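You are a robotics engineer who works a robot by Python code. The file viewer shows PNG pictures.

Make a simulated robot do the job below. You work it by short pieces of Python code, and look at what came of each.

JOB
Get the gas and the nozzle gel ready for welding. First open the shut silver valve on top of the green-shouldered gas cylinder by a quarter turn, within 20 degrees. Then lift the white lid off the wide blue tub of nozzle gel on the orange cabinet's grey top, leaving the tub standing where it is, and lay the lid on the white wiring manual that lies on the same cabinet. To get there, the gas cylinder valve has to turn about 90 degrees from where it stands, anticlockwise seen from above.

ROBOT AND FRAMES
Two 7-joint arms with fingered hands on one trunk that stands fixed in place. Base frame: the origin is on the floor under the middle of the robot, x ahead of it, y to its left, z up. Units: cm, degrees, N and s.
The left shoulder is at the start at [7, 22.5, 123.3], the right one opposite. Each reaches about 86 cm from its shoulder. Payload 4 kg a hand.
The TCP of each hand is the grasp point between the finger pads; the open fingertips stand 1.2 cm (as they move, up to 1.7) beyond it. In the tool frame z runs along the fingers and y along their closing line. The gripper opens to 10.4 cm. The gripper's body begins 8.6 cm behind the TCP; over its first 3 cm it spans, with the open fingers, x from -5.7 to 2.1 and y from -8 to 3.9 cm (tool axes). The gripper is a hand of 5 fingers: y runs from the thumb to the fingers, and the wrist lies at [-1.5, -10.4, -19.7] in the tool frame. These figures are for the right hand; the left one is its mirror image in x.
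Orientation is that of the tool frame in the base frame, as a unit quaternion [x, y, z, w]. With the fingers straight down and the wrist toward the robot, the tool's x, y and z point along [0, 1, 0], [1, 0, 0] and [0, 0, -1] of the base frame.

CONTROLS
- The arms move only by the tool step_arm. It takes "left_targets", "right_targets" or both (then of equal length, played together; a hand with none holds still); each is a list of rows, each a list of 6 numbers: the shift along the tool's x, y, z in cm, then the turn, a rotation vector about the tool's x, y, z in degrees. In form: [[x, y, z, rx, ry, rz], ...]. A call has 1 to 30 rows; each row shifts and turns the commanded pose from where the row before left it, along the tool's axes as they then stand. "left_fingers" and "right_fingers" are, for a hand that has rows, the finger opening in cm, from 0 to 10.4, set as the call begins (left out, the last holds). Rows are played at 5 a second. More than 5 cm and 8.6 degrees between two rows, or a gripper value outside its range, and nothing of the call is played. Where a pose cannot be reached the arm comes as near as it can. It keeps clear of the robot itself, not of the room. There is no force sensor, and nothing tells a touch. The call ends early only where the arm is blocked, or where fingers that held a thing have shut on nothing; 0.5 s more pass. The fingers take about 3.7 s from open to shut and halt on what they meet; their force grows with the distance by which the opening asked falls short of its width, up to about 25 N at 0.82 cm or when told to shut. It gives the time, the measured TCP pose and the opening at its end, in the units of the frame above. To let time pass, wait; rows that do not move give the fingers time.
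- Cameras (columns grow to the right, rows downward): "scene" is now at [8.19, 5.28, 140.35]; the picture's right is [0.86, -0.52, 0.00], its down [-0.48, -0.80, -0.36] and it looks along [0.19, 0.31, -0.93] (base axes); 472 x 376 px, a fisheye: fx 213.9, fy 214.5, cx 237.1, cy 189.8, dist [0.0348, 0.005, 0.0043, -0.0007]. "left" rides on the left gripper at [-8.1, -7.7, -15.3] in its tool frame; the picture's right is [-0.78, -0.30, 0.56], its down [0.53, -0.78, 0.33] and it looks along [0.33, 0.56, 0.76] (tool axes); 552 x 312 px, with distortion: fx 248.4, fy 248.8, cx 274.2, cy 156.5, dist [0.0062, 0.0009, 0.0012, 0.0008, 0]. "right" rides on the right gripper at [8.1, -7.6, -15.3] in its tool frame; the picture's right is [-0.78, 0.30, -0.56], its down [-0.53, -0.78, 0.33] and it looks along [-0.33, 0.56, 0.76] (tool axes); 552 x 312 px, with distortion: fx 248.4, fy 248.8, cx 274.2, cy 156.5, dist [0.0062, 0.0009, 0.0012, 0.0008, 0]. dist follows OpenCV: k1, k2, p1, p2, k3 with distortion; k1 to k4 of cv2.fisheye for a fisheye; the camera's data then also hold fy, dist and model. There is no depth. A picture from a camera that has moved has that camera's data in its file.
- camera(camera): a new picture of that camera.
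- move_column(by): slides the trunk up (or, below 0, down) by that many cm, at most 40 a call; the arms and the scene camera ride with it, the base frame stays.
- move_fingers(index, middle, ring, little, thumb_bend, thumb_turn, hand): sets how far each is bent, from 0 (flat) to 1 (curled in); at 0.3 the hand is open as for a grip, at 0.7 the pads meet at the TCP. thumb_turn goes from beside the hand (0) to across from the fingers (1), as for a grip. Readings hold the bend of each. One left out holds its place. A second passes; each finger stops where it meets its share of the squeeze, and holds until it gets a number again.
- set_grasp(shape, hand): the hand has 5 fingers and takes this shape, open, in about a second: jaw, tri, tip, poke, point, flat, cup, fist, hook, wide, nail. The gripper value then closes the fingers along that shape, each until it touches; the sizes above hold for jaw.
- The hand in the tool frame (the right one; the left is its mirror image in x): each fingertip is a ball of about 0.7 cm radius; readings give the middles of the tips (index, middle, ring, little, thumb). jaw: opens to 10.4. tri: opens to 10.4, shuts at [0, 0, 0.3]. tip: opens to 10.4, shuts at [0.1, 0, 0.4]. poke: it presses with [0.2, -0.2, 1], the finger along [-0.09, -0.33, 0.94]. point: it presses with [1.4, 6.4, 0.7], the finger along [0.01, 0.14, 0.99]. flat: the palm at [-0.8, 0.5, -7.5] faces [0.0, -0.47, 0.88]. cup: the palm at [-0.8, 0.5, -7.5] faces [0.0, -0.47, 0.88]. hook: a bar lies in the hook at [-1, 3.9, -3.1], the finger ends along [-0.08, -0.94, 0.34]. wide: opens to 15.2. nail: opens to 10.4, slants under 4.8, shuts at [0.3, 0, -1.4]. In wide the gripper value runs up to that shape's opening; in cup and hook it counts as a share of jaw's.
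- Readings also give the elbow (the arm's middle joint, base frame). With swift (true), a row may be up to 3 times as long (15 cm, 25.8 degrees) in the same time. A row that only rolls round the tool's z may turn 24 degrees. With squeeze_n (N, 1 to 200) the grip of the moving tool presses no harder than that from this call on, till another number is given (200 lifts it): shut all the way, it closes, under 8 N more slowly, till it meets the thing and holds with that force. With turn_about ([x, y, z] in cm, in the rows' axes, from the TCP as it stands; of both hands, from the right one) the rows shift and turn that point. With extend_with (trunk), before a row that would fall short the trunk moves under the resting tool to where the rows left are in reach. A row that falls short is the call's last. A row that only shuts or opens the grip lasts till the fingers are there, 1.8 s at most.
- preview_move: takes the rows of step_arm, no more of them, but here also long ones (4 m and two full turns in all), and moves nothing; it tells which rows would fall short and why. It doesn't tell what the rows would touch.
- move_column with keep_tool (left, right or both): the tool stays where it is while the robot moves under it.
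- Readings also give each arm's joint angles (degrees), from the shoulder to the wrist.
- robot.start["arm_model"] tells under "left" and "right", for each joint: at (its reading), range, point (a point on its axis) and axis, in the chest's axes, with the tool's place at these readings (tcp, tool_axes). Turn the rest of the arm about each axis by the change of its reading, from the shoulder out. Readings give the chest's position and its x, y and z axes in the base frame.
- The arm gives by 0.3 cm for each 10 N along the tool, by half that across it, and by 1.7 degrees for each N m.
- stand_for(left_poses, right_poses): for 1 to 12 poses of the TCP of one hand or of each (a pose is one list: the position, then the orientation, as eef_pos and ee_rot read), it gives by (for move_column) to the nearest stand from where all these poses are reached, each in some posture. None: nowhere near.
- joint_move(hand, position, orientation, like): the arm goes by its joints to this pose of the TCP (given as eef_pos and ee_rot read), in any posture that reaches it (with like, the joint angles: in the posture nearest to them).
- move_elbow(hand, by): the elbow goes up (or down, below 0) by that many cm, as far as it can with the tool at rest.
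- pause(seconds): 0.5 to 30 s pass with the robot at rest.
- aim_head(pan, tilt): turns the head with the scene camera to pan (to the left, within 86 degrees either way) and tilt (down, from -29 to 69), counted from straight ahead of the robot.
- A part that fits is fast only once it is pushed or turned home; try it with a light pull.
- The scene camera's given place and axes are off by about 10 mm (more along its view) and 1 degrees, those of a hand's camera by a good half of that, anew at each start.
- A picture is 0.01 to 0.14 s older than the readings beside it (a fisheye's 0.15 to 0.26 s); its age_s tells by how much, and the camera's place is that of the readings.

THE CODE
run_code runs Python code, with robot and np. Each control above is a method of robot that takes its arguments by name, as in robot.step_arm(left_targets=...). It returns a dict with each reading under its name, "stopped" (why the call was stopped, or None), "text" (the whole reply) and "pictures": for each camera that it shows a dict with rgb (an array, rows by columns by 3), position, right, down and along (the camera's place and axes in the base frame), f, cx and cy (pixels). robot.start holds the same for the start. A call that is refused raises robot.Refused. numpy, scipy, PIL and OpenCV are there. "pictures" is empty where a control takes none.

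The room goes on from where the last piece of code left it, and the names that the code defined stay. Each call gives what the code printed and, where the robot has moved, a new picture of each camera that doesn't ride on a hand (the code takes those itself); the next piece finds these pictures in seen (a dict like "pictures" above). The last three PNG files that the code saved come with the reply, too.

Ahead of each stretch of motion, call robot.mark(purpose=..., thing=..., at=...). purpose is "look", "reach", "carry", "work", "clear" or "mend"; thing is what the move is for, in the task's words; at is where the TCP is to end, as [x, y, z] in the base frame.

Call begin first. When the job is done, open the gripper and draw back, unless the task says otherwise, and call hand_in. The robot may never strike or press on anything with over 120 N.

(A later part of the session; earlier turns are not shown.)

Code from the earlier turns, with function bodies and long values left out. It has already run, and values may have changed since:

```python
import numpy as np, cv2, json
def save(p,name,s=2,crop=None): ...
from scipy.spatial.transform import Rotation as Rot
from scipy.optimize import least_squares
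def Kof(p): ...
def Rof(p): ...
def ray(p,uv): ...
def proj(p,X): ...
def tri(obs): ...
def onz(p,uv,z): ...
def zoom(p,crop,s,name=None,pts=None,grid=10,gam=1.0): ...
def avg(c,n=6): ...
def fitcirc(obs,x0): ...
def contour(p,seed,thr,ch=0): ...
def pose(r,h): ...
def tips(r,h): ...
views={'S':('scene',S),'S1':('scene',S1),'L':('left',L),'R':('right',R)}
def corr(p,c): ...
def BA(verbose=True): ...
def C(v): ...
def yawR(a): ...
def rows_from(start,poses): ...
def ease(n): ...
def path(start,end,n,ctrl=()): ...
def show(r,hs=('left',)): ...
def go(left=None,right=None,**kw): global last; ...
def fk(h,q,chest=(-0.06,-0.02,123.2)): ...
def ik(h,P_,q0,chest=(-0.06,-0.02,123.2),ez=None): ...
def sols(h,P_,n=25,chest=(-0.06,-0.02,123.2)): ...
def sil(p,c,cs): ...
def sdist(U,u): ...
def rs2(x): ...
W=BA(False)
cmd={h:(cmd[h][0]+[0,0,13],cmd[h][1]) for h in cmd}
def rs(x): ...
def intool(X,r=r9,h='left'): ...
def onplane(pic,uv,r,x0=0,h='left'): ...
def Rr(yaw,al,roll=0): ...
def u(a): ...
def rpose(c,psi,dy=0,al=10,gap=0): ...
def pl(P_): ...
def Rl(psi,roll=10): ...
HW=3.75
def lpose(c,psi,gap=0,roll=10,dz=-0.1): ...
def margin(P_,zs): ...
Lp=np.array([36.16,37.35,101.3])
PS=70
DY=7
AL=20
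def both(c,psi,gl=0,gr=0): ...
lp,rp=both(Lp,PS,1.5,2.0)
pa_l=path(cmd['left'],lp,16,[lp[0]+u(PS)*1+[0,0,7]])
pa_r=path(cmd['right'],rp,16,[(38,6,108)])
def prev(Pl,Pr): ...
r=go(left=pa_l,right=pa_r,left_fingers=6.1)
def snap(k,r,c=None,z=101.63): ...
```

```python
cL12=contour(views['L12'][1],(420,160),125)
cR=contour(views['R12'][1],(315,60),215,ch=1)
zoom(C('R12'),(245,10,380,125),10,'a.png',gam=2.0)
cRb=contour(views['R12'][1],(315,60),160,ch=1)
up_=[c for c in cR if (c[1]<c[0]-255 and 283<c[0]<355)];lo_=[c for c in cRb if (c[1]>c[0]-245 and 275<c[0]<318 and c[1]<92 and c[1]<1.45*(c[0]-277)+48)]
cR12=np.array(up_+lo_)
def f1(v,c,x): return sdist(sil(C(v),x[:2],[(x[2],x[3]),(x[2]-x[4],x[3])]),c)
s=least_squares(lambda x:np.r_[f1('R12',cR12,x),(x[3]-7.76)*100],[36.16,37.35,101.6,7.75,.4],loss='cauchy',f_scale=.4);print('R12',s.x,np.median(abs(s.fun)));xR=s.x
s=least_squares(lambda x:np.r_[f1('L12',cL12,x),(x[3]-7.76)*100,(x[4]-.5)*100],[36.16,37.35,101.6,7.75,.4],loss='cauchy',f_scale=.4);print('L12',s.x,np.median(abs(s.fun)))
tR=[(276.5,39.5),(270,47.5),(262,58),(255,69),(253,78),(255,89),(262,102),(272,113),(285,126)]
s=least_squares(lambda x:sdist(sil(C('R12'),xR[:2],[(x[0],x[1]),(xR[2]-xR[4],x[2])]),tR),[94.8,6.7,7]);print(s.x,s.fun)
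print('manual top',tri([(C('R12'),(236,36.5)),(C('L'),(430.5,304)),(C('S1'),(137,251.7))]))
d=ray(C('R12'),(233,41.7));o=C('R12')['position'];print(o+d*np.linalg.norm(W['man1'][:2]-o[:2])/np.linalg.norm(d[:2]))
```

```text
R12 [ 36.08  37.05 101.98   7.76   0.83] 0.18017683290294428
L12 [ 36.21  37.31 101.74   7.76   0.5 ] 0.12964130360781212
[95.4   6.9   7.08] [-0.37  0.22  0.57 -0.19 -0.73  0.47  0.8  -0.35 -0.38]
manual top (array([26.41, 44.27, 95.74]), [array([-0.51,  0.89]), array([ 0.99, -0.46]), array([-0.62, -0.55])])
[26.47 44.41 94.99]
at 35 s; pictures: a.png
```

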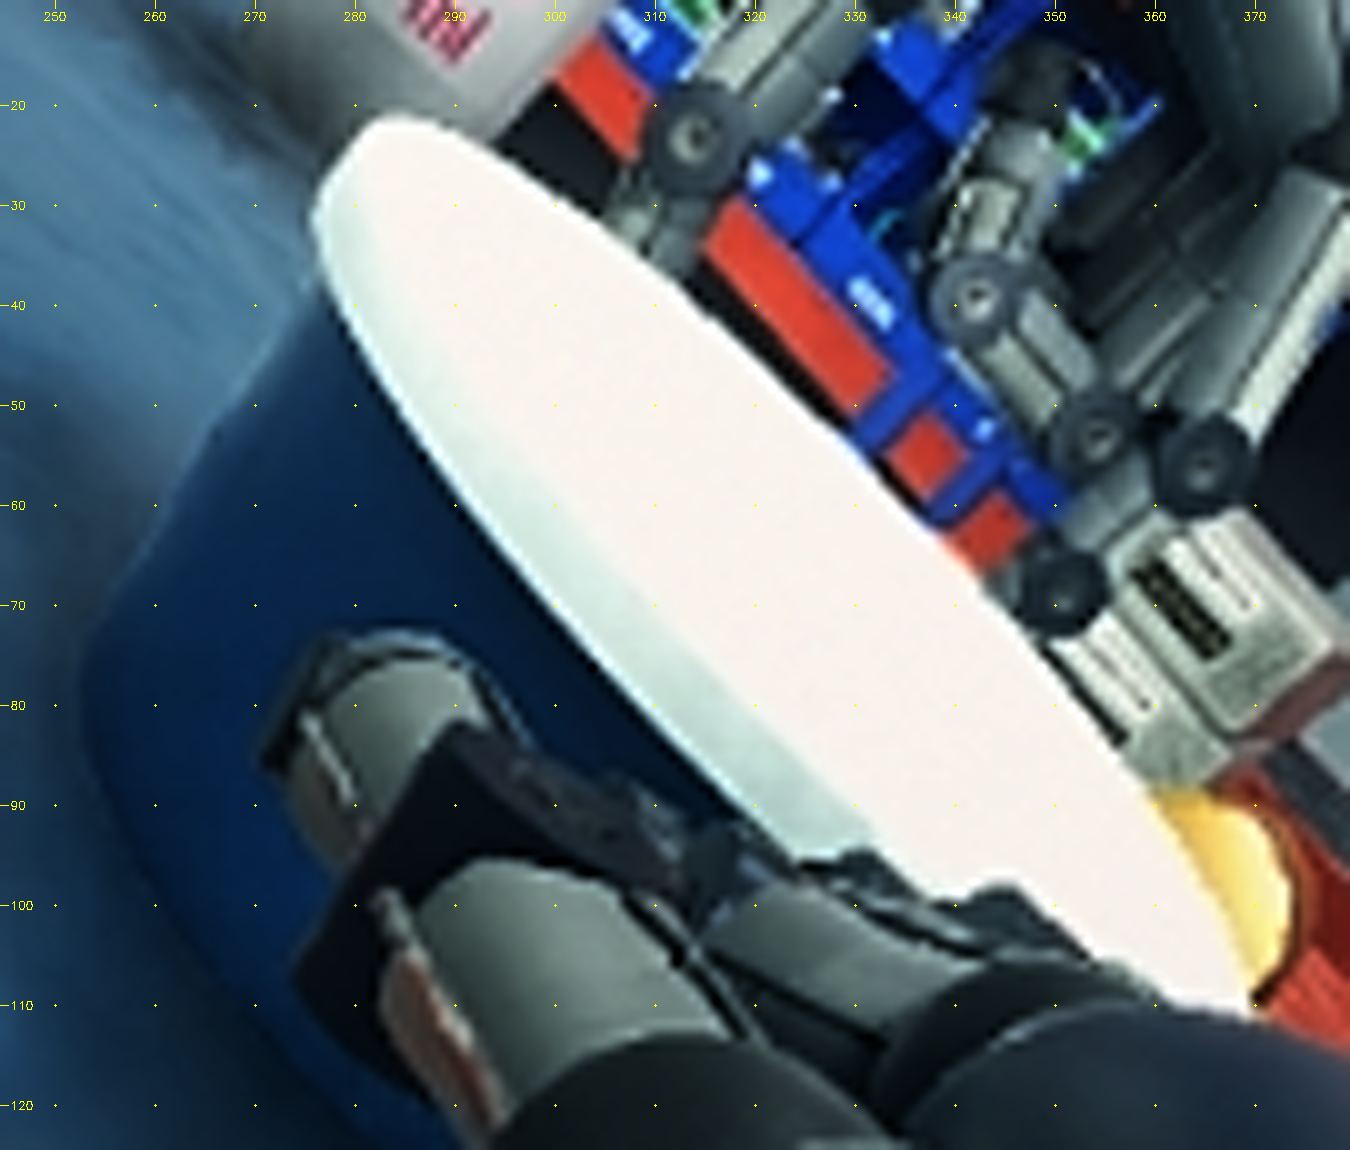

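```python
def both(c,psi,gl=-0.85,gr=-0.35): return lpose(c,psi,gl,dz=0.1),rpose(c,psi,DY,AL,gr)
lp,rp=both(Lp,PS)
r=go(left=path(cmd['left'],lp,5),right=path(cmd['right'],rp,5));r13=r
snap('13',r,z=101.75)
def fitlid(v,seed=(420,160),thr=125,x0=None,verbose=True):
    c=contour(views[v][1],seed,thr);c=c[(c[:,0]<550)&(c[:,1]>1)&(c[:,1]<310)]
    x0=Lp if x0 is None else x0
    s=least_squares(lambda x:f1(v,c,np.r_[x,7.76,.7]),[x0[0],x0[1],x0[2]+.45],loss='cauchy',f_scale=.5);print(v,'lid top',s.x,np.median(abs(s.fun)).round(2));return s.x
fitlid('L13')
```

```text
t 36.3 stopped None chest [0.03, 0.12, 121.43]
left [ 38.57  44.16 101.82] cmd [ 38.49  43.76 101.72] rot err(base) [-0.07 -0.12 -0.18] w 6.3 elbow [-0.08, 54.57, 125.33] 
  j [66.0, 107.5, -72.8, 114.5, 114.7, -48.3, -18.2] bend [0.46, 0.93, 0.95, 0.96, 0.45, 1.0] 
  tips [[0.13, 3.82, 0.36], [0.93, -0.4, -4.69], [2.56, -0.66, -5.56], [3.63, -0.84, -6.25], [0.23, -3.89, 0.34]]
right [30.28 20.6  95.96] cmd [30.23 20.89 95.87] rot err(base) [ 0.18  0.01 -0.4 ] w 0.01 elbow [39.02, -24.51, 113.76] 
  j [77.7, 7.2, -101.1, 120.3, -153.8, 45.5, -120.0] bend [0.01, 0.01, 0.0, 0.02, 0.7, 0.0] 
  tips [[1.12, 9.4, -2.18], [-1.01, 10.44, -1.72], [-3.3, 9.74, -2.52], [-5.43, 7.32, -3.28], [4.1, 5.77, -4.69]]
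tips [[ 42.18  42.9  101.45]
 [ 34.98  45.66 101.44]
 [ 31.07  28.71 101.25]
 [ 33.4   29.32 101.17]
 [ 35.41  27.88 101.68]] radial [ 8.19  8.39 10.03  8.49  9.5 ]
L13 lid top [ 36.12  37.35 101.67] 0.18
at 36 s; pictures: scene, a.png, b.png, c.png
```

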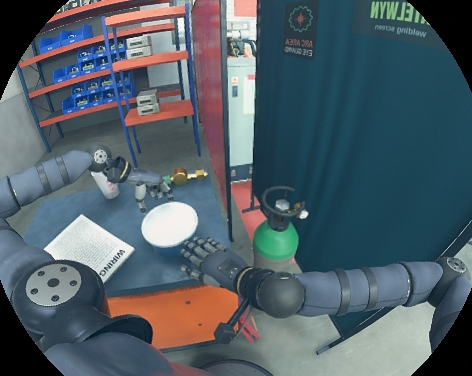

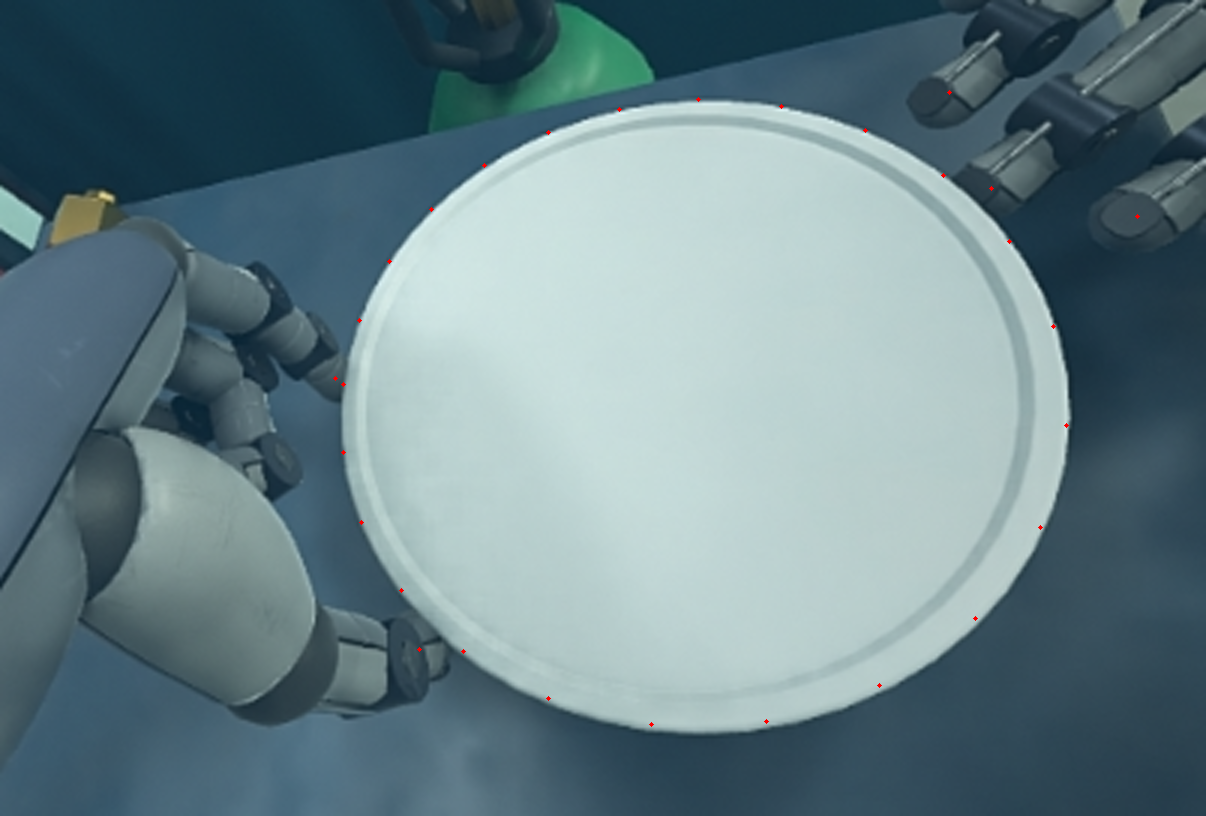

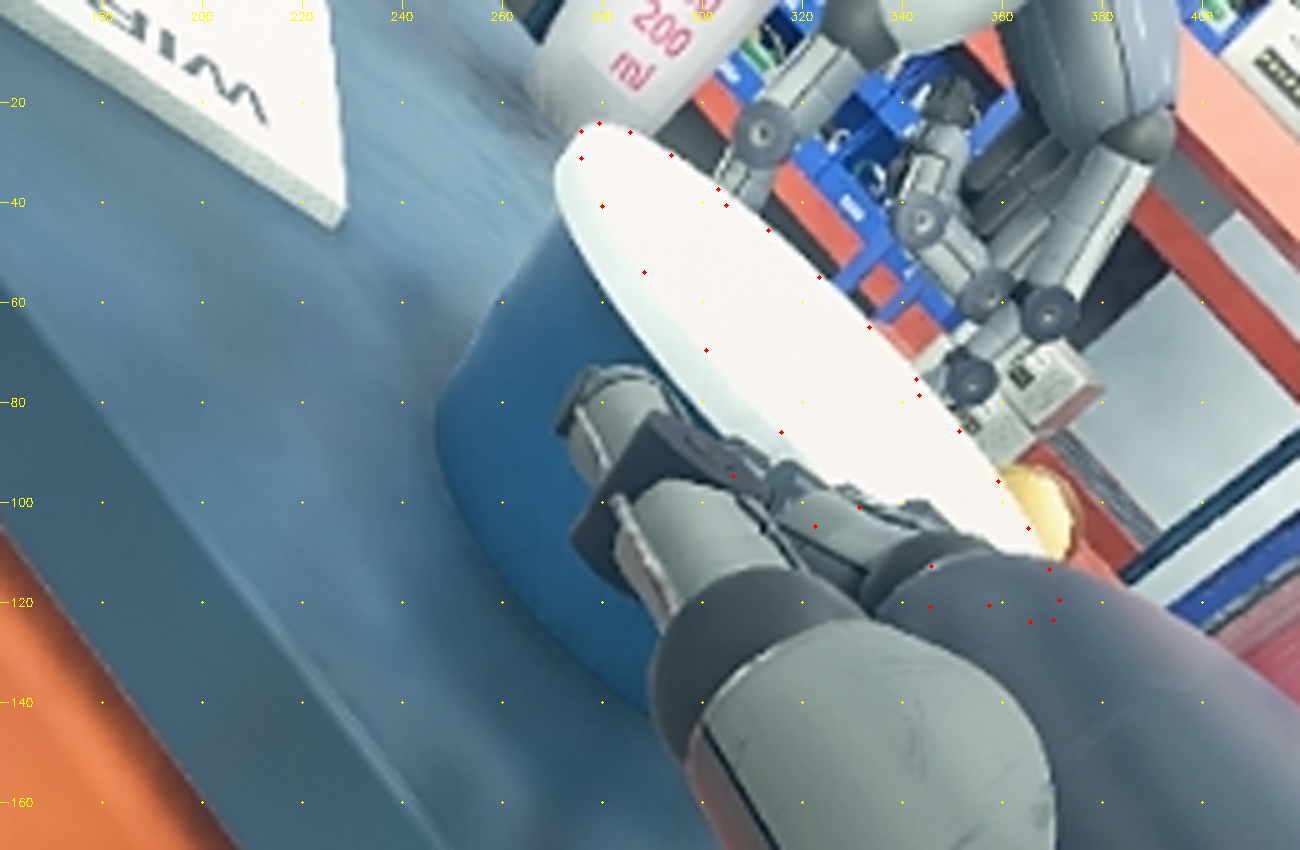

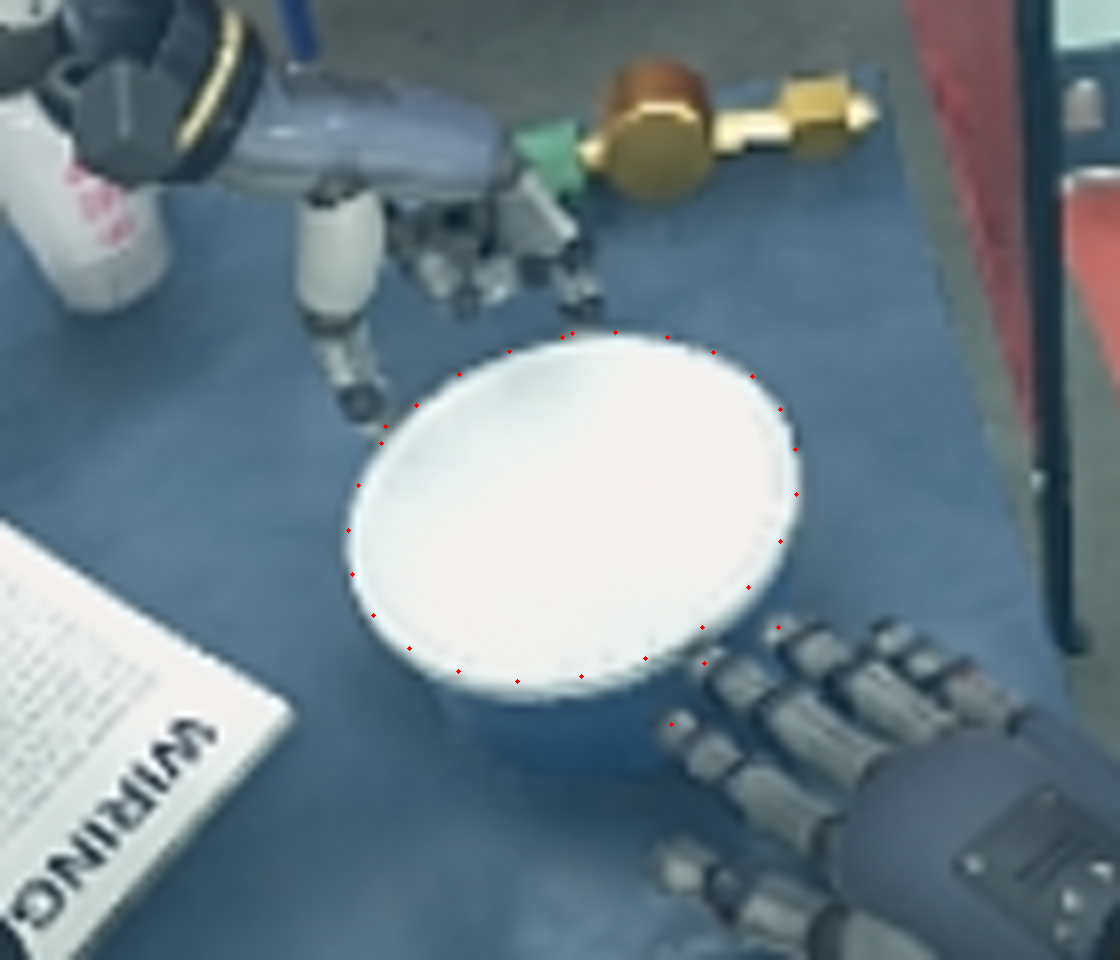

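```python
GL,GR=-1.02,-0.43
E=np.array([18,52.3,96.2])
robot.mark(purpose="carry",thing="white lid of the nozzle gel tub",at=both(E,95,GL,GR)[0][0].round(1).tolist())
seq=[both(Lp+[0,0,z],PS,GL,GR) for z in(0,.2,.55,1.0,1.5,2.0,2.4,2.6)]
r=go(left=[s[0] for s in seq],right=[s[1] for s in seq]);r14=r
snap('14',r,z=104.35);fitlid('L14',x0=Lp+[0,0,2.6])
```

```text
t 38.4 stopped None chest [0.06, 0.15, 121.43]
left [ 38.41  44.11 104.12] cmd [ 38.43  43.6  104.32] rot err(base) [ 0.24 -0.17 -0.19] w 6.03 elbow [-0.83, 54.45, 125.37] 
  j [66.9, 108.3, -69.2, 114.9, 115.4, -52.2, -16.5] bend [0.46, 0.97, 0.99, 0.99, 0.46, 1.0] 
  tips [[0.16, 3.69, 0.32], [0.99, -0.42, -5.36], [2.55, -0.56, -6.09], [3.6, -0.79, -6.57], [0.37, -3.79, 0.32]]
right [30.14 20.65 98.45] cmd [30.26 20.96 98.47] rot err(base) [ 0.3   0.05 -0.05] w 9.59 elbow [39.59, -23.85, 115.73] 
  j [81.0, 6.8, -99.0, 121.7, -149.7, 46.6, -120.0] bend [0.0, 0.0, 0.0, 0.03, 0.7, 0.0] 
  tips [[1.05, 9.62, -2.41], [-1.05, 10.55, -1.96], [-3.3, 9.74, -2.52], [-5.44, 7.31, -3.29], [4.1, 5.77, -4.69]]
tips [[ 41.91  42.93 103.78]
 [ 34.96  45.71 103.74]
 [ 30.98  28.86 104.05]
 [ 33.25  29.39 103.94]
 [ 35.23  27.95 104.18]] radial [8.01 8.45 9.95 8.47 9.44]
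L14 lid top [ 35.91  37.39 104.43] 1.47
at 39 s; pictures: scene, a.png, b.png, c.png
```

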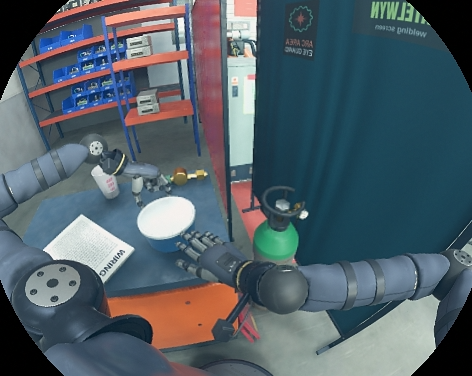

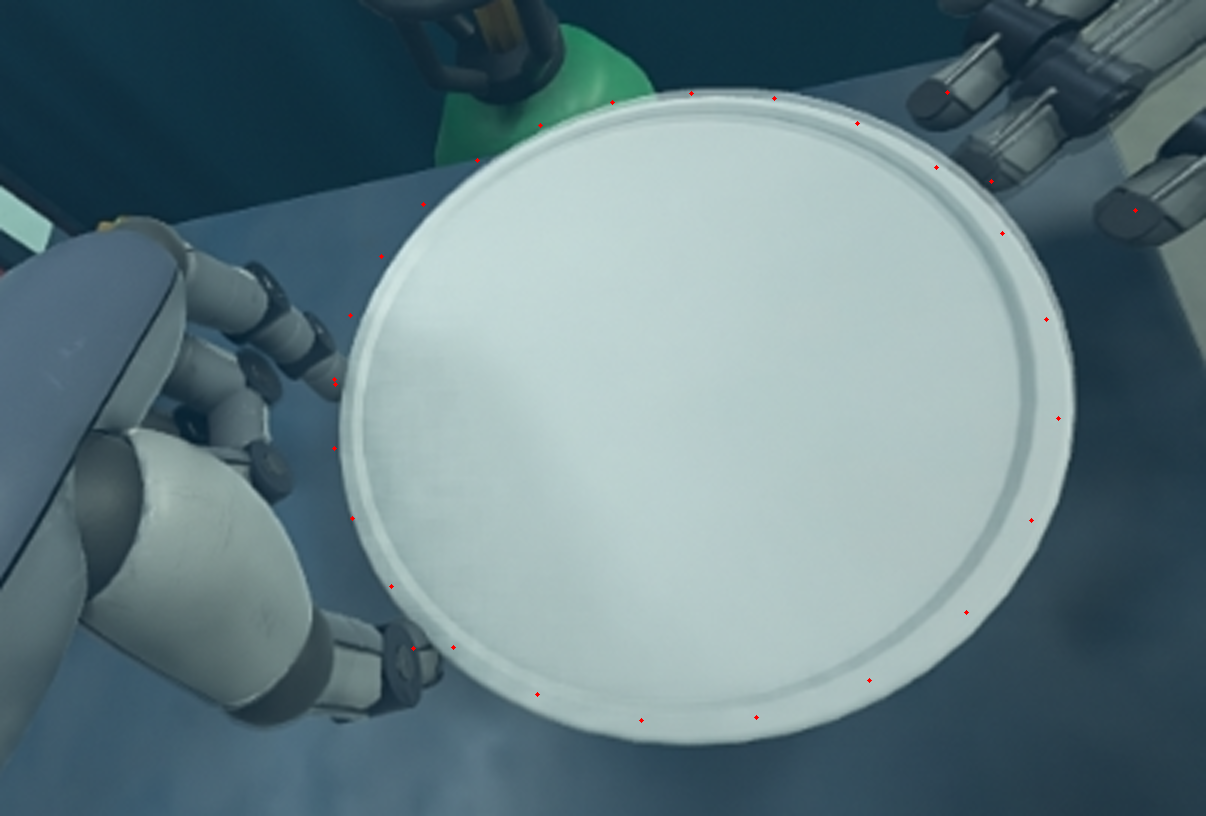

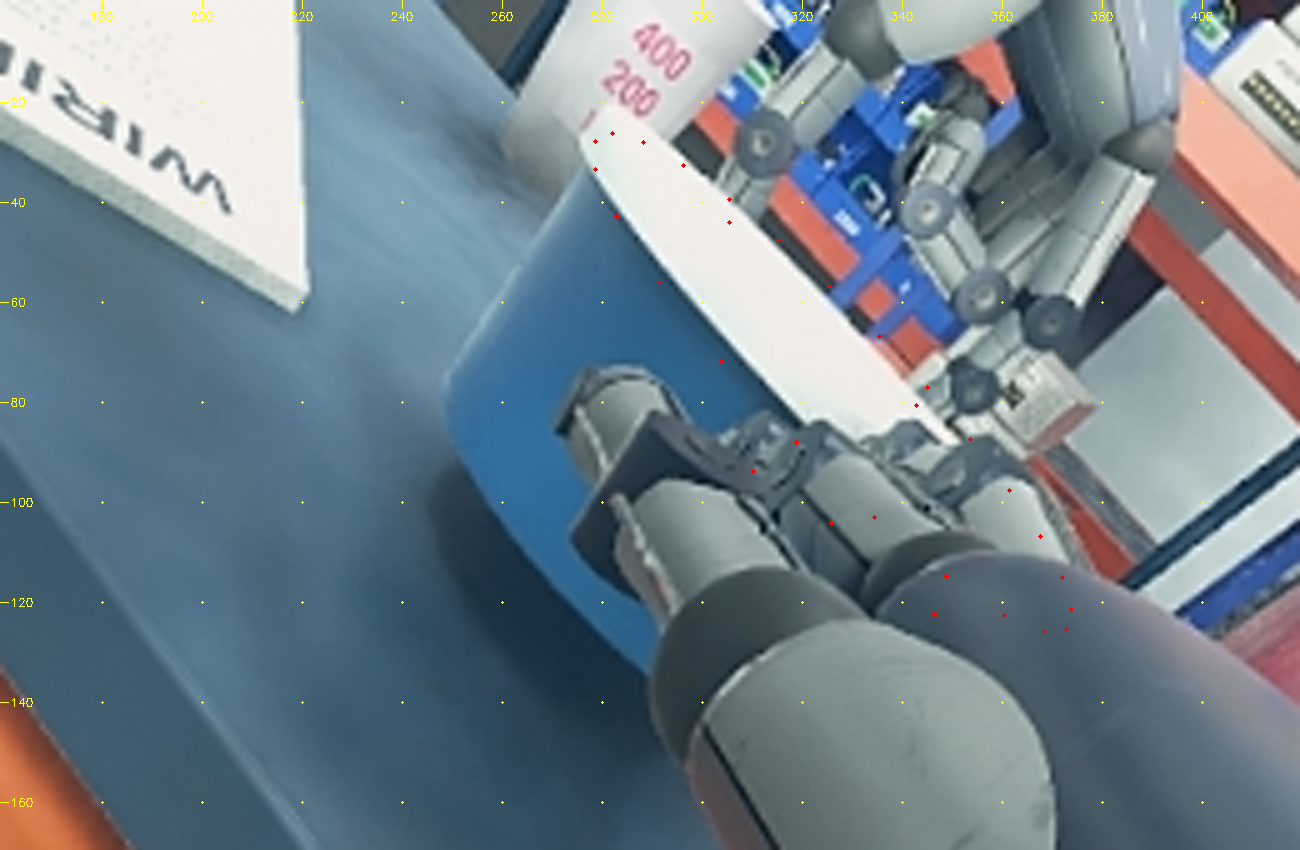

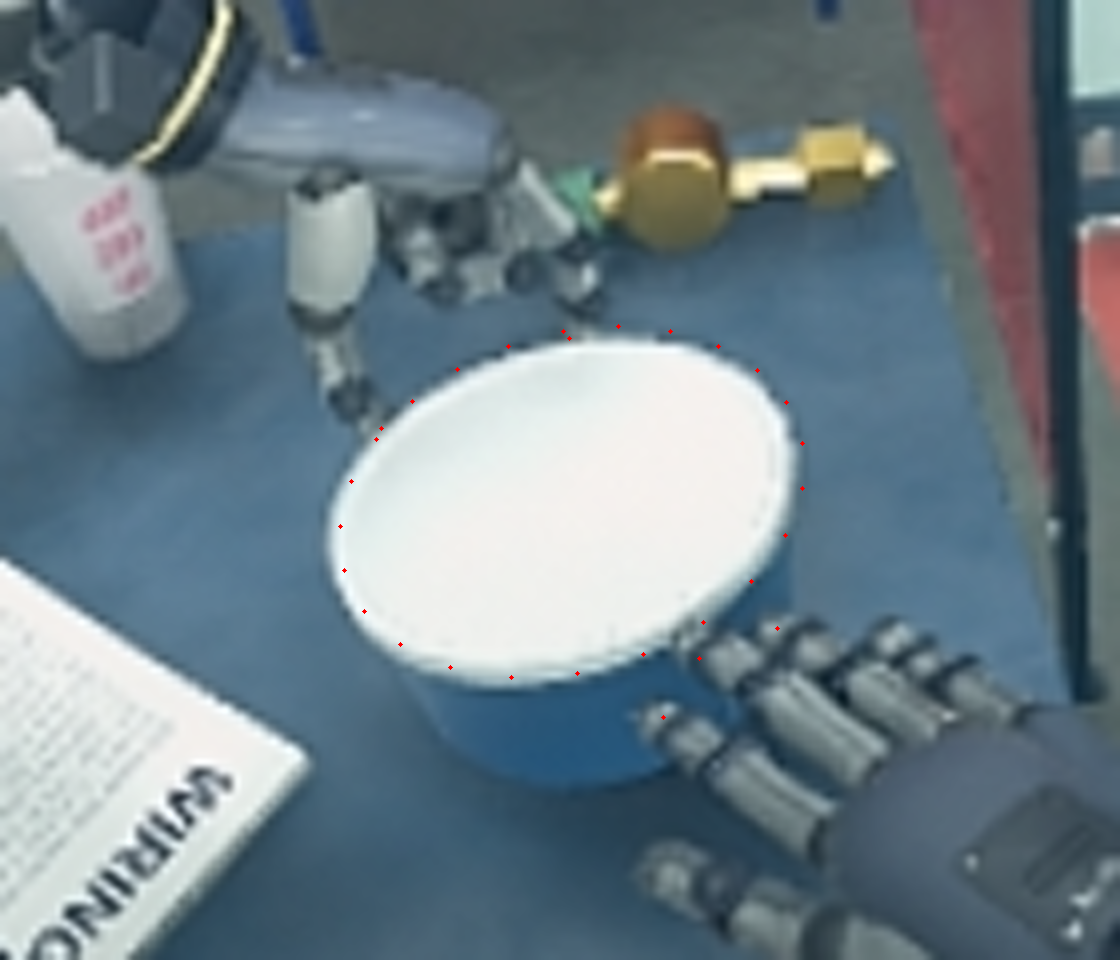

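```python
robot.mark(purpose="mend",thing="nozzle gel tub",at=both(Lp,PS,GL,GR)[0][0].round(1).tolist())
seq=[both(Lp+[0,0,z],PS,GL,GR) for z in(2.3,1.8,1.3,.8,.4,.15,0)]
r=go(left=[s[0] for s in seq],right=[s[1] for s in seq]);r15=r
print(r14['text']);print(r['text'])
snap('15',r,z=101.75);fitlid('L15')
```

```text
t 40.8 stopped None chest [0.03, 0.14, 121.43]
left [ 38.78  44.17 101.82] cmd [ 38.43  43.6  101.72] rot err(base) [ 0.13 -0.38  0.09] w 5.75 elbow [-0.05, 54.83, 125.56] 
  j [65.6, 107.9, -72.3, 115.0, 114.7, -47.8, -18.0] bend [0.48, 0.96, 0.98, 0.99, 0.47, 1.0] 
  tips [[0.1, 3.49, 0.41], [0.78, -0.32, -5.25], [2.47, -0.54, -5.97], [3.6, -0.72, -6.53], [0.64, -3.57, 0.27]]
right [30.04 20.64 95.86] cmd [30.26 20.96 95.87] rot err(base) [0.29 0.03 0.07] w 9.59 elbow [39.26, -24.56, 114.02] 
  j [77.5, 7.1, -101.2, 120.3, -153.9, 45.3, -120.2] bend [0.0, 0.0, 0.0, 0.06, 0.7, 0.0] 
  tips [[1.05, 9.62, -2.41], [-1.04, 10.66, -1.91], [-3.3, 9.74, -2.52], [-5.43, 7.1, -3.17], [4.1, 5.77, -4.69]]
time_s: 38.4
left_eef_pos: [38.41, 44.11, 104.12]
left_ee_rot: [0.817, 0.57, -0.069, 0.049]
left_width: 6.03
left_shape: tip
left_bend: [0.46, 0.97, 0.99, 0.99, 0.46, 1.0]
left_fingertips: [[0.16, 3.69, 0.32], [0.99, -0.42, -5.36], [2.55, -0.56, -6.09], [3.6, -0.79, -6.57], [0.37, -3.79, 0.32]]
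left_joint angles: [66.9, 108.3, -69.2, 114.9, 115.4, -52.2, -16.5]
left_elbow: [-0.83, 54.45, 125.37]
right_eef_pos: [30.14, 20.65, 98.45]
right_ee_rot: [0.112, 0.978, 0.175, 0.019]
right_width: 9.59
right_shape: flat
right_bend: [0.0, 0.0, 0.0, 0.03, 0.7, 0.0]
right_fingertips: [[1.05, 9.62, -2.41], [-1.05, 10.55, -1.96], [-3.3, 9.74, -2.52], [-5.44, 7.31, -3.29], [4.1, 5.77, -4.69]]
right_joint angles: [81.0, 6.8, -99.0, 121.7, -149.7, 46.6, -120.0]
right_elbow: [39.59, -23.85, 115.73]
left joints allow a turn about the tool's z of: [110.0, -100.0]
right joints allow a turn about the tool's z of: [90.0, -50.0]
trunk travel left (down, up): [-70.8, 23.2]
chest position: [0.06, 0.15, 121.43]
chest axes: [[1.0, 0.0, -0.0003], [0.0, 1.0, -0.0005], [0.0003, 0.0005, 1.0]]
head pan, tilt: [30.1, 39.9]
time_s: 40.8
left_eef_pos: [38.78, 44.17, 101.82]
left_ee_rot: [0.816, 0.572, -0.068, 0.051]
left_width: 5.75
left_shape: tip
left_bend: [0.48, 0.96, 0.98, 0.99, 0.47, 1.0]
left_fingertips: [[0.1, 3.49, 0.41], [0.78, -0.32, -5.25], [2.47, -0.54, -5.97], [3.6, -0.72, -6.53], [0.64, -3.57, 0.27]]
left_joint angles: [65.6, 107.9, -72.3, 115.0, 114.7, -47.8, -18.0]
left_elbow: [-0.05, 54.83, 125.56]
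right_eef_pos: [30.04, 20.64, 95.86]
right_ee_rot: [0.111, 0.978, 0.175, 0.019]
right_width: 9.59
right_shape: flat
right_bend: [0.0, 0.0, 0.0, 0.06, 0.7, 0.0]
right_fingertips: [[1.05, 9.62, -2.41], [-1.04, 10.66, -1.91], [-3.3, 9.74, -2.52], [-5.43, 7.1, -3.17], [4.1, 5.77, -4.69]]
right_joint angles: [77.5, 7.1, -101.2, 120.3, -153.9, 45.3, -120.2]
right_elbow: [39.26, -24.56, 114.02]
left joints allow a turn about the tool's z of: [170.0, -110.0]
right joints allow a turn about the tool's z of: [90.0, -60.0]
trunk travel left (down, up): [-70.8, 23.2]
chest position: [0.03, 0.14, 121.43]
chest axes: [[1.0, 0.0, -0.0001], [0.0, 1.0, -0.0004], [0.0001, 0.0004, 1.0]]
head pan, tilt: [30.1, 39.9]
tips [[ 42.07  43.01 101.42]
 [ 35.62  45.94 101.43]
 [ 30.86  28.85 101.46]
 [ 33.15  29.51 101.34]
 [ 35.12  27.95 101.59]] radial [ 8.18  8.6  10.01  8.4   9.46]
L15 lid top [ 35.91  37.47 101.71] 0.18
at 41 s; pictures: scene, a.png, b.png, c.png
```

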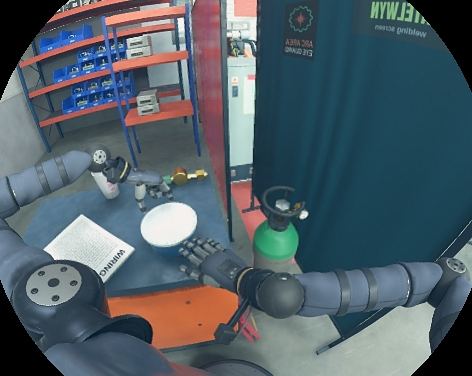

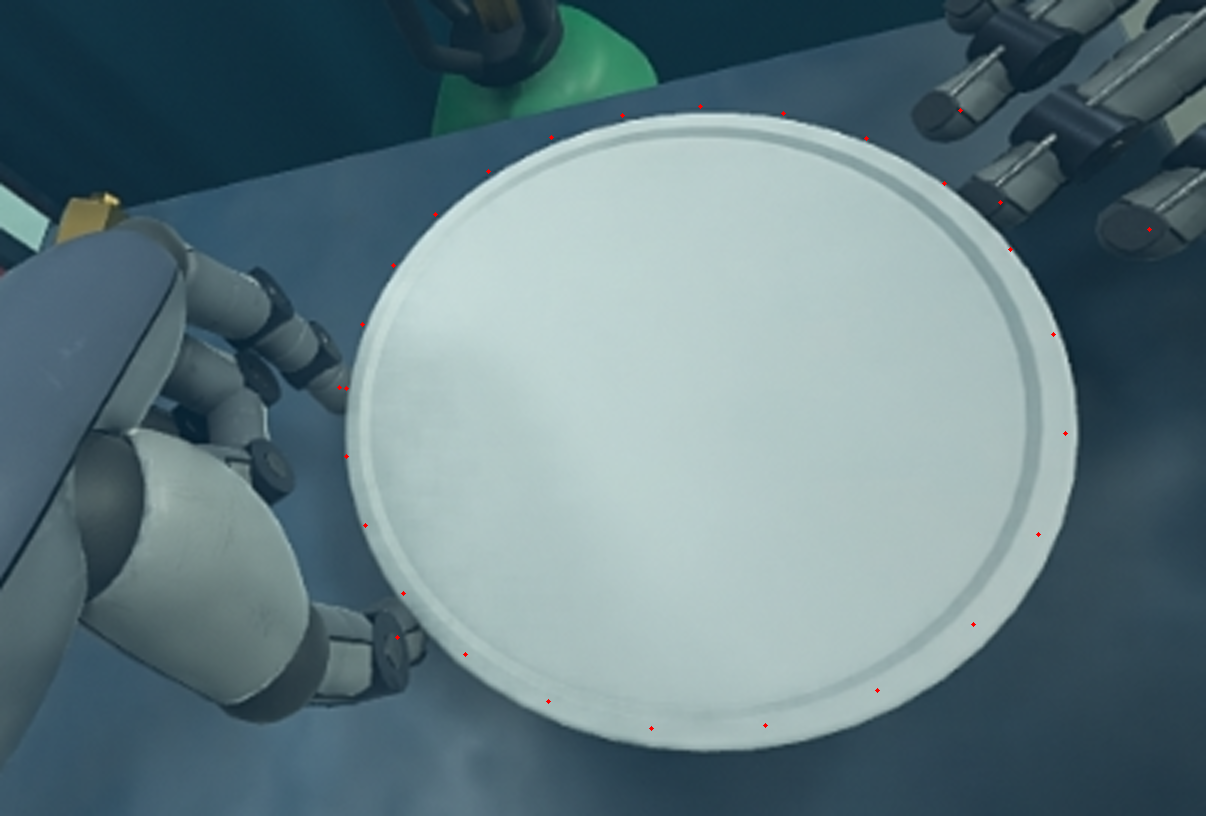

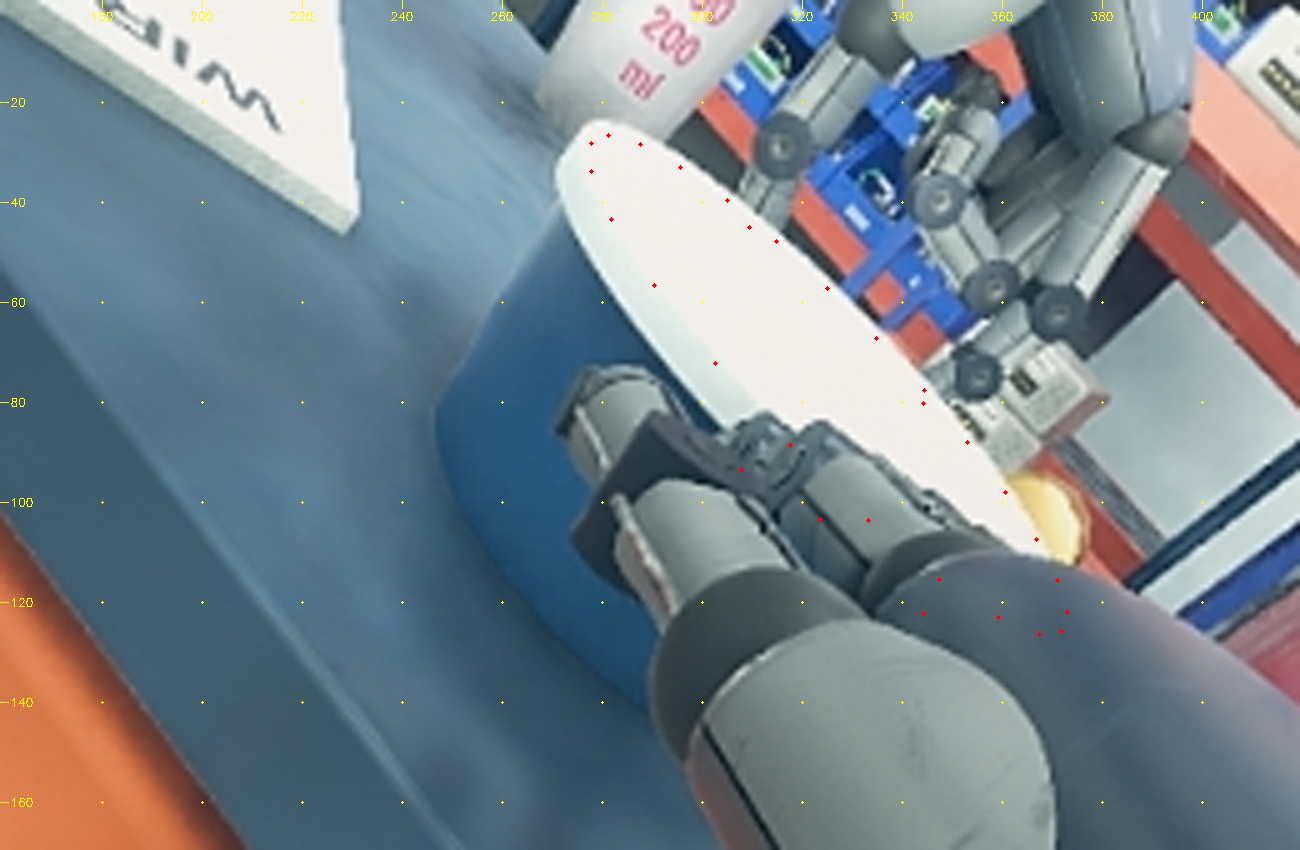

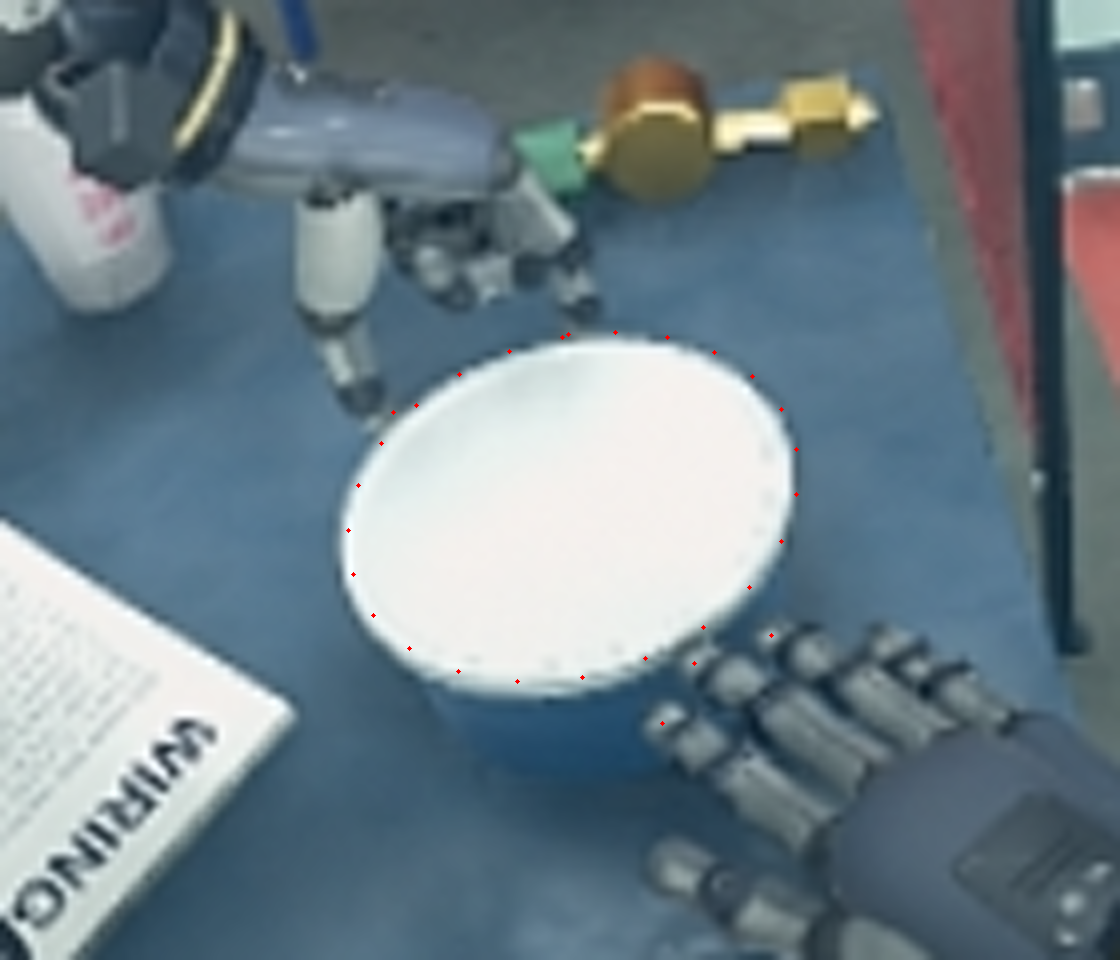

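```python
Tc=np.array([35.93,37.42,0]);ZT=94.85
def Rh(theta,beta=22,rho=5):
    f=u(theta+180);up=np.array([0,0,1.]);y=np.cross(f,up)
    q=Rot.from_matrix(np.stack([up,y,f],1))*Rot.from_euler('y',-beta,degrees=True)
    return Rot.from_rotvec(-np.radians(rho)*f)*q
def hpose(theta,back=0,z=97.95,yc=0.3,fc=2.55):
    f=u(theta+180);y=np.cross(f,[0,0,1.]);return Tc+[0,0,z]-f*(fc+back)-y*yc,Rh(theta)
TH=300
q=Rh(TH);print(q.apply(np.eye(3)))
palm=[(1.2,3.4,-7.2,1.2),(-1.1,3.6,-7.4,1.2),(-3,3.2,-7.6,1.2),(-4.7,2.4,-8,1.1),(-4.4,-1,-9.6,1.3),(-4,-3.8,-11,1.3),(-1.5,-5.5,-13,3.7),(-1.5,-10.4,-19.7,4.5),(8.1,-7.6,-15.3,3),(0.5,-2,-8.5,1.6)]
flat=np.array(palm+[(1.1,9.6,-2.3,.7),(-1.05,10.66,-1.9,.7),(-3.3,9.74,-2.5,.7),(-5.4,7.3,-3.3,.7),(4.1,5.8,-4.7,.7)])
wide=np.array(palm+[(0,-8.43,-1.5,.7),(0,-6.45,-2.2,.8),(0,-4.7,-5.1,1.2),(.25,-3.3,-6.8,1.5),(.53,8.33,-1.41,.7),(.7,8.2,-3,.75),(.9,7.3,-4.8,.8),(1.05,5.3,-6,.8),(-1.14,8.24,-1.26,.7),(-2.8,8.37,-1.68,.7),(-4.62,7.87,-3.84,.7),(-4.9,6,-6.3,.8)])
def clear(P_,mod,c=Tc):
    X=P_[0]+P_[1].apply(mod[:,:3]);r_=np.linalg.norm(X[:,:2]-c[:2],axis=1);z=X[:,2]
    wall=np.hypot(np.maximum(r_-7.05,0),np.maximum(z-101.5,0))-mod[:,3]
    ld=np.hypot(np.maximum(r_-7.76,0),np.maximum(np.maximum(z-101.9,101.05-z),0))-mod[:,3]
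    return np.c_[z-mod[:,3]-ZT,wall,ld]
print(np.c_[wide,clear(hpose(TH),wide)])
pre=hpose(TH,back=4.5,z=99.5)
b0=(cmd['right'][0]-u(PS)*.8,cmd['right'][1])
pr=[b0]+path(b0,pre,16,[b0[0]-u(PS)*2+[0,0,3]])
print(np.array([clear(P_,flat).min(0) for P_ in pr]).T)
HA=68
hov=(Tc+u(HA)*5.5-u(HA+90)*1.0+[0,0,105.5],yawR(HA))
l0=(cmd['left'][0]+u(PS)*1.2,cmd['left'][1])
pl_=[l0]+path(l0,hov,16,[l0[0]+u(PS)*4+[0,0,5],hov[0]+u(HA)*4+[0,0,1.5]])
tipm=np.array([(0,3.8,.4,.7),(0,-3.8,.3,.7)])
print(np.array([clear(P_,tipm).min(0) for P_ in pl_]).T)
print(np.linalg.norm(np.array(rows_from(cmd['left'],pl_))[:,3:],axis=1).max(),np.linalg.norm(np.array(rows_from(cmd['right'],pr))[:,3:],axis=1).max())
print(prev(pl_+[(hov[0]-[0,0,6.5]-u(HA)*1.5,hov[1])],pr+[hpose(TH)]))
```

```text
[[-0.26  0.28  0.92]
 [ 0.86  0.5   0.09]
 [-0.44  0.82 -0.37]]
[[  1.2    3.4   -7.2    1.2    5.99   1.02   0.25]
 [ -1.1    3.6   -7.4    1.2    3.96   2.06   1.56]
 [ -3.     3.2   -7.6    1.2    2.24   2.85   3.13]
 [ -4.7    2.4   -8.     1.1    0.85   3.78   4.85]
 [ -4.4   -1.    -9.6    1.3    1.23   4.81   5.23]
 [ -4.    -3.8  -11.     1.3    1.88   6.48   6.39]
 [ -1.5   -5.5  -13.     3.7    2.39   5.59   4.88]
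 [ -1.5  -10.4  -19.7    4.5    3.66  12.64  11.9 ]
 [  8.1   -7.6  -15.3    3.    12.63   9.97   9.18]
 [  0.5   -2.    -8.5    1.6    4.96   1.92   1.21]
 [  0.    -8.43  -1.5    0.7    2.23   1.84   3.05]
 [  0.    -6.45  -2.2    0.8    2.56   0.35   2.08]
 [  0.    -4.7   -5.1    1.2    3.39   0.67   0.78]
 [  0.25  -3.3   -6.8    1.5    4.08   1.01   0.41]
 [  0.53   8.33  -1.41   0.7    4.14   0.96   0.96]
 [  0.7    8.2   -3.     0.75   4.83   1.43   0.85]
 [  0.9    7.3   -4.8    0.8    5.56   1.63   0.92]
 [  1.05   5.3   -6.     0.8    5.97   1.19   0.48]
 [ -1.14   8.24  -1.26   0.7    2.54   1.22   2.5 ]
 [ -2.8    8.37  -1.68   0.7    1.17   1.94   4.04]
 [ -4.62   7.87  -3.84   0.7    0.25   3.3    5.5 ]
 [ -4.9    6.    -6.3    0.8    0.65   3.94   5.43]]
[[5.75 5.89 5.96 5.92 5.8  5.61 5.36 5.03 4.65 4.21 3.73 3.2  2.64 2.05 1.44 1.01 0.83]
 [1.03 1.13 1.34 1.64 1.89 2.07 2.2  2.28 2.34 2.42 2.52 2.53 2.7  3.12 3.88 4.59 4.93]
 [0.32 0.42 0.61 0.86 1.09 1.26 1.39 1.47 1.53 1.63 1.75 1.74 1.89 2.31 3.09 3.84 4.19]]
[[ 5.77  6.06  6.71  7.55  8.26  8.85  9.33  9.7   9.96 10.14 10.22 10.22 10.15 10.01  9.8   9.63  9.55]
 [ 0.83  0.95  1.35  1.96  2.5   2.92  3.24  3.49  3.69  3.85  3.91  3.89  3.78  3.58  3.32  3.1   3.  ]
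 [ 0.12  0.23  0.53  1.18  1.78  2.27  2.67  3.01  3.28  3.45  3.51  3.49  3.38  3.18  2.92  2.7   2.6 ]]
6.3542120897473024 5.269426240692211
every row is in reach
left fingertips at the last pose, as now bent (base frame): [[39.6, 44.1, 98.7], [37.5, 40.8, 104.4], [35.9, 41.3, 105.2], [34.8, 41.6, 105.7], [36.5, 38.0, 98.9]]
right fingertips at the last pose, as now bent (base frame): [[46.0, 38.0, 100.8], [47.0, 38.3, 98.7], [47.2, 36.8, 96.8], [45.8, 34.3, 94.9], [42.8, 35.0, 104.1]]
at 41 s; pictures: scene
```

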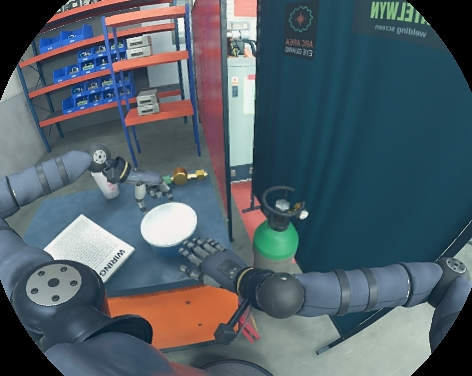

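```python
robot.mark(purpose="reach",thing="nozzle gel tub",at=hpose(TH)[0].round(1).tolist())
pre=hpose(TH,back=9,z=100.3)
pr=[b0]+path(b0,pre,14,[b0[0]-u(PS)*2+[0,0,3]])
pl_=[l0]+path(l0,hov,14,[l0[0]+u(PS)*3+[0,0,5],hov[0]+u(HA)*3+[0,0,1]])
r=go(left=pl_,right=pr)
if not r['stopped']:
    r=robot.set_grasp(shape='wide',hand='right')
    r=robot.set_grasp(shape='hook',hand='left');show(r,('left','right'));r16=r
    for n,cn in(('L','left'),('R','right'),('S','scene')): views[n+'16']=(cn,avg(cn,2))
    T=np.r_[tips(r,'left'),tips(r,'right')]
    zoom(C('L16'),(0,0,552,312),2,'a.png',pts=T,grid=0);zoom(C('R16'),(0,0,552,312),2,'b.png',pts=T,grid=0);zoom(C('S16'),(60,130,300,330),5,'c.png',pts=T,grid=0)
```

```text
t 44.4 stopped None chest [0.03, 0.13, 121.34]
left [ 38.95  42.38 105.64] cmd [ 38.92  42.14 105.5 ] rot err(base) [0.07 0.34 0.1 ] w 6.11 elbow [12.53, 54.81, 119.39] 
  j [56.7, 82.6, -45.6, 133.3, 58.8, -115.4, 105.8] bend [0.46, 0.93, 0.95, 0.96, 0.46, 1.0] 
  tips [[0.05, 3.8, 0.42], [0.82, -0.4, -4.77], [2.47, -0.7, -5.58], [3.62, -0.93, -6.23], [0.04, -3.88, 0.28]]
right [ 41.45  27.13 100.35] cmd [ 41.45  27.27 100.3 ] rot err(base) [-0.18  0.06 -0.18] w 9.59 elbow [35.82, -25.45, 104.75] 
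  j [60.1, 8.1, -84.0, 93.1, -129.4, 17.4, -97.5] bend [0.0, 0.0, 0.0, 0.02, 0.7, 0.0] 
  tips [[1.05, 9.62, -2.41], [-1.11, 10.81, -2.03], [-3.3, 9.74, -2.52], [-5.44, 7.38, -3.27], [4.1, 5.77, -4.69]]
t 47.0 stopped None chest [0.04, 0.12, 121.34]
left [ 38.96  42.38 105.62] cmd [ 38.92  42.14 105.5 ] rot err(base) [ 0.07  0.34 -0.01] w 3.97 elbow [12.53, 54.81, 119.39] 
  j [56.7, 82.6, -45.7, 133.3, 58.8, -115.3, 105.7] bend [0.58, 0.51, 0.54, 0.62, 0.76, 0.15] 
  tips [[-0.77, 3.42, -1.64], [0.92, 3.87, -1.02], [2.8, 3.37, -1.22], [4.76, 2.49, -2.75], [-4.77, 4.88, -4.17]]
right [ 41.45  27.11 100.34] cmd [ 41.45  27.27 100.3 ] rot err(base) [-0.21  0.01 -0.14] w 15.15 elbow [35.57, -25.14, 104.91] 
  j [60.0, 8.1, -83.9, 93.2, -129.6, 17.5, -97.4] bend [0.14, 0.16, 0.13, 0.0, 0.0, 1.0] 
  tips [[0.58, 8.17, -1.52], [-1.1, 8.35, -1.31], [-2.65, 8.34, -1.73], [-4.58, 7.85, -3.8], [0.06, -8.36, -1.51]]
at 47 s; pictures: scene, a.png, b.png, c.png
```

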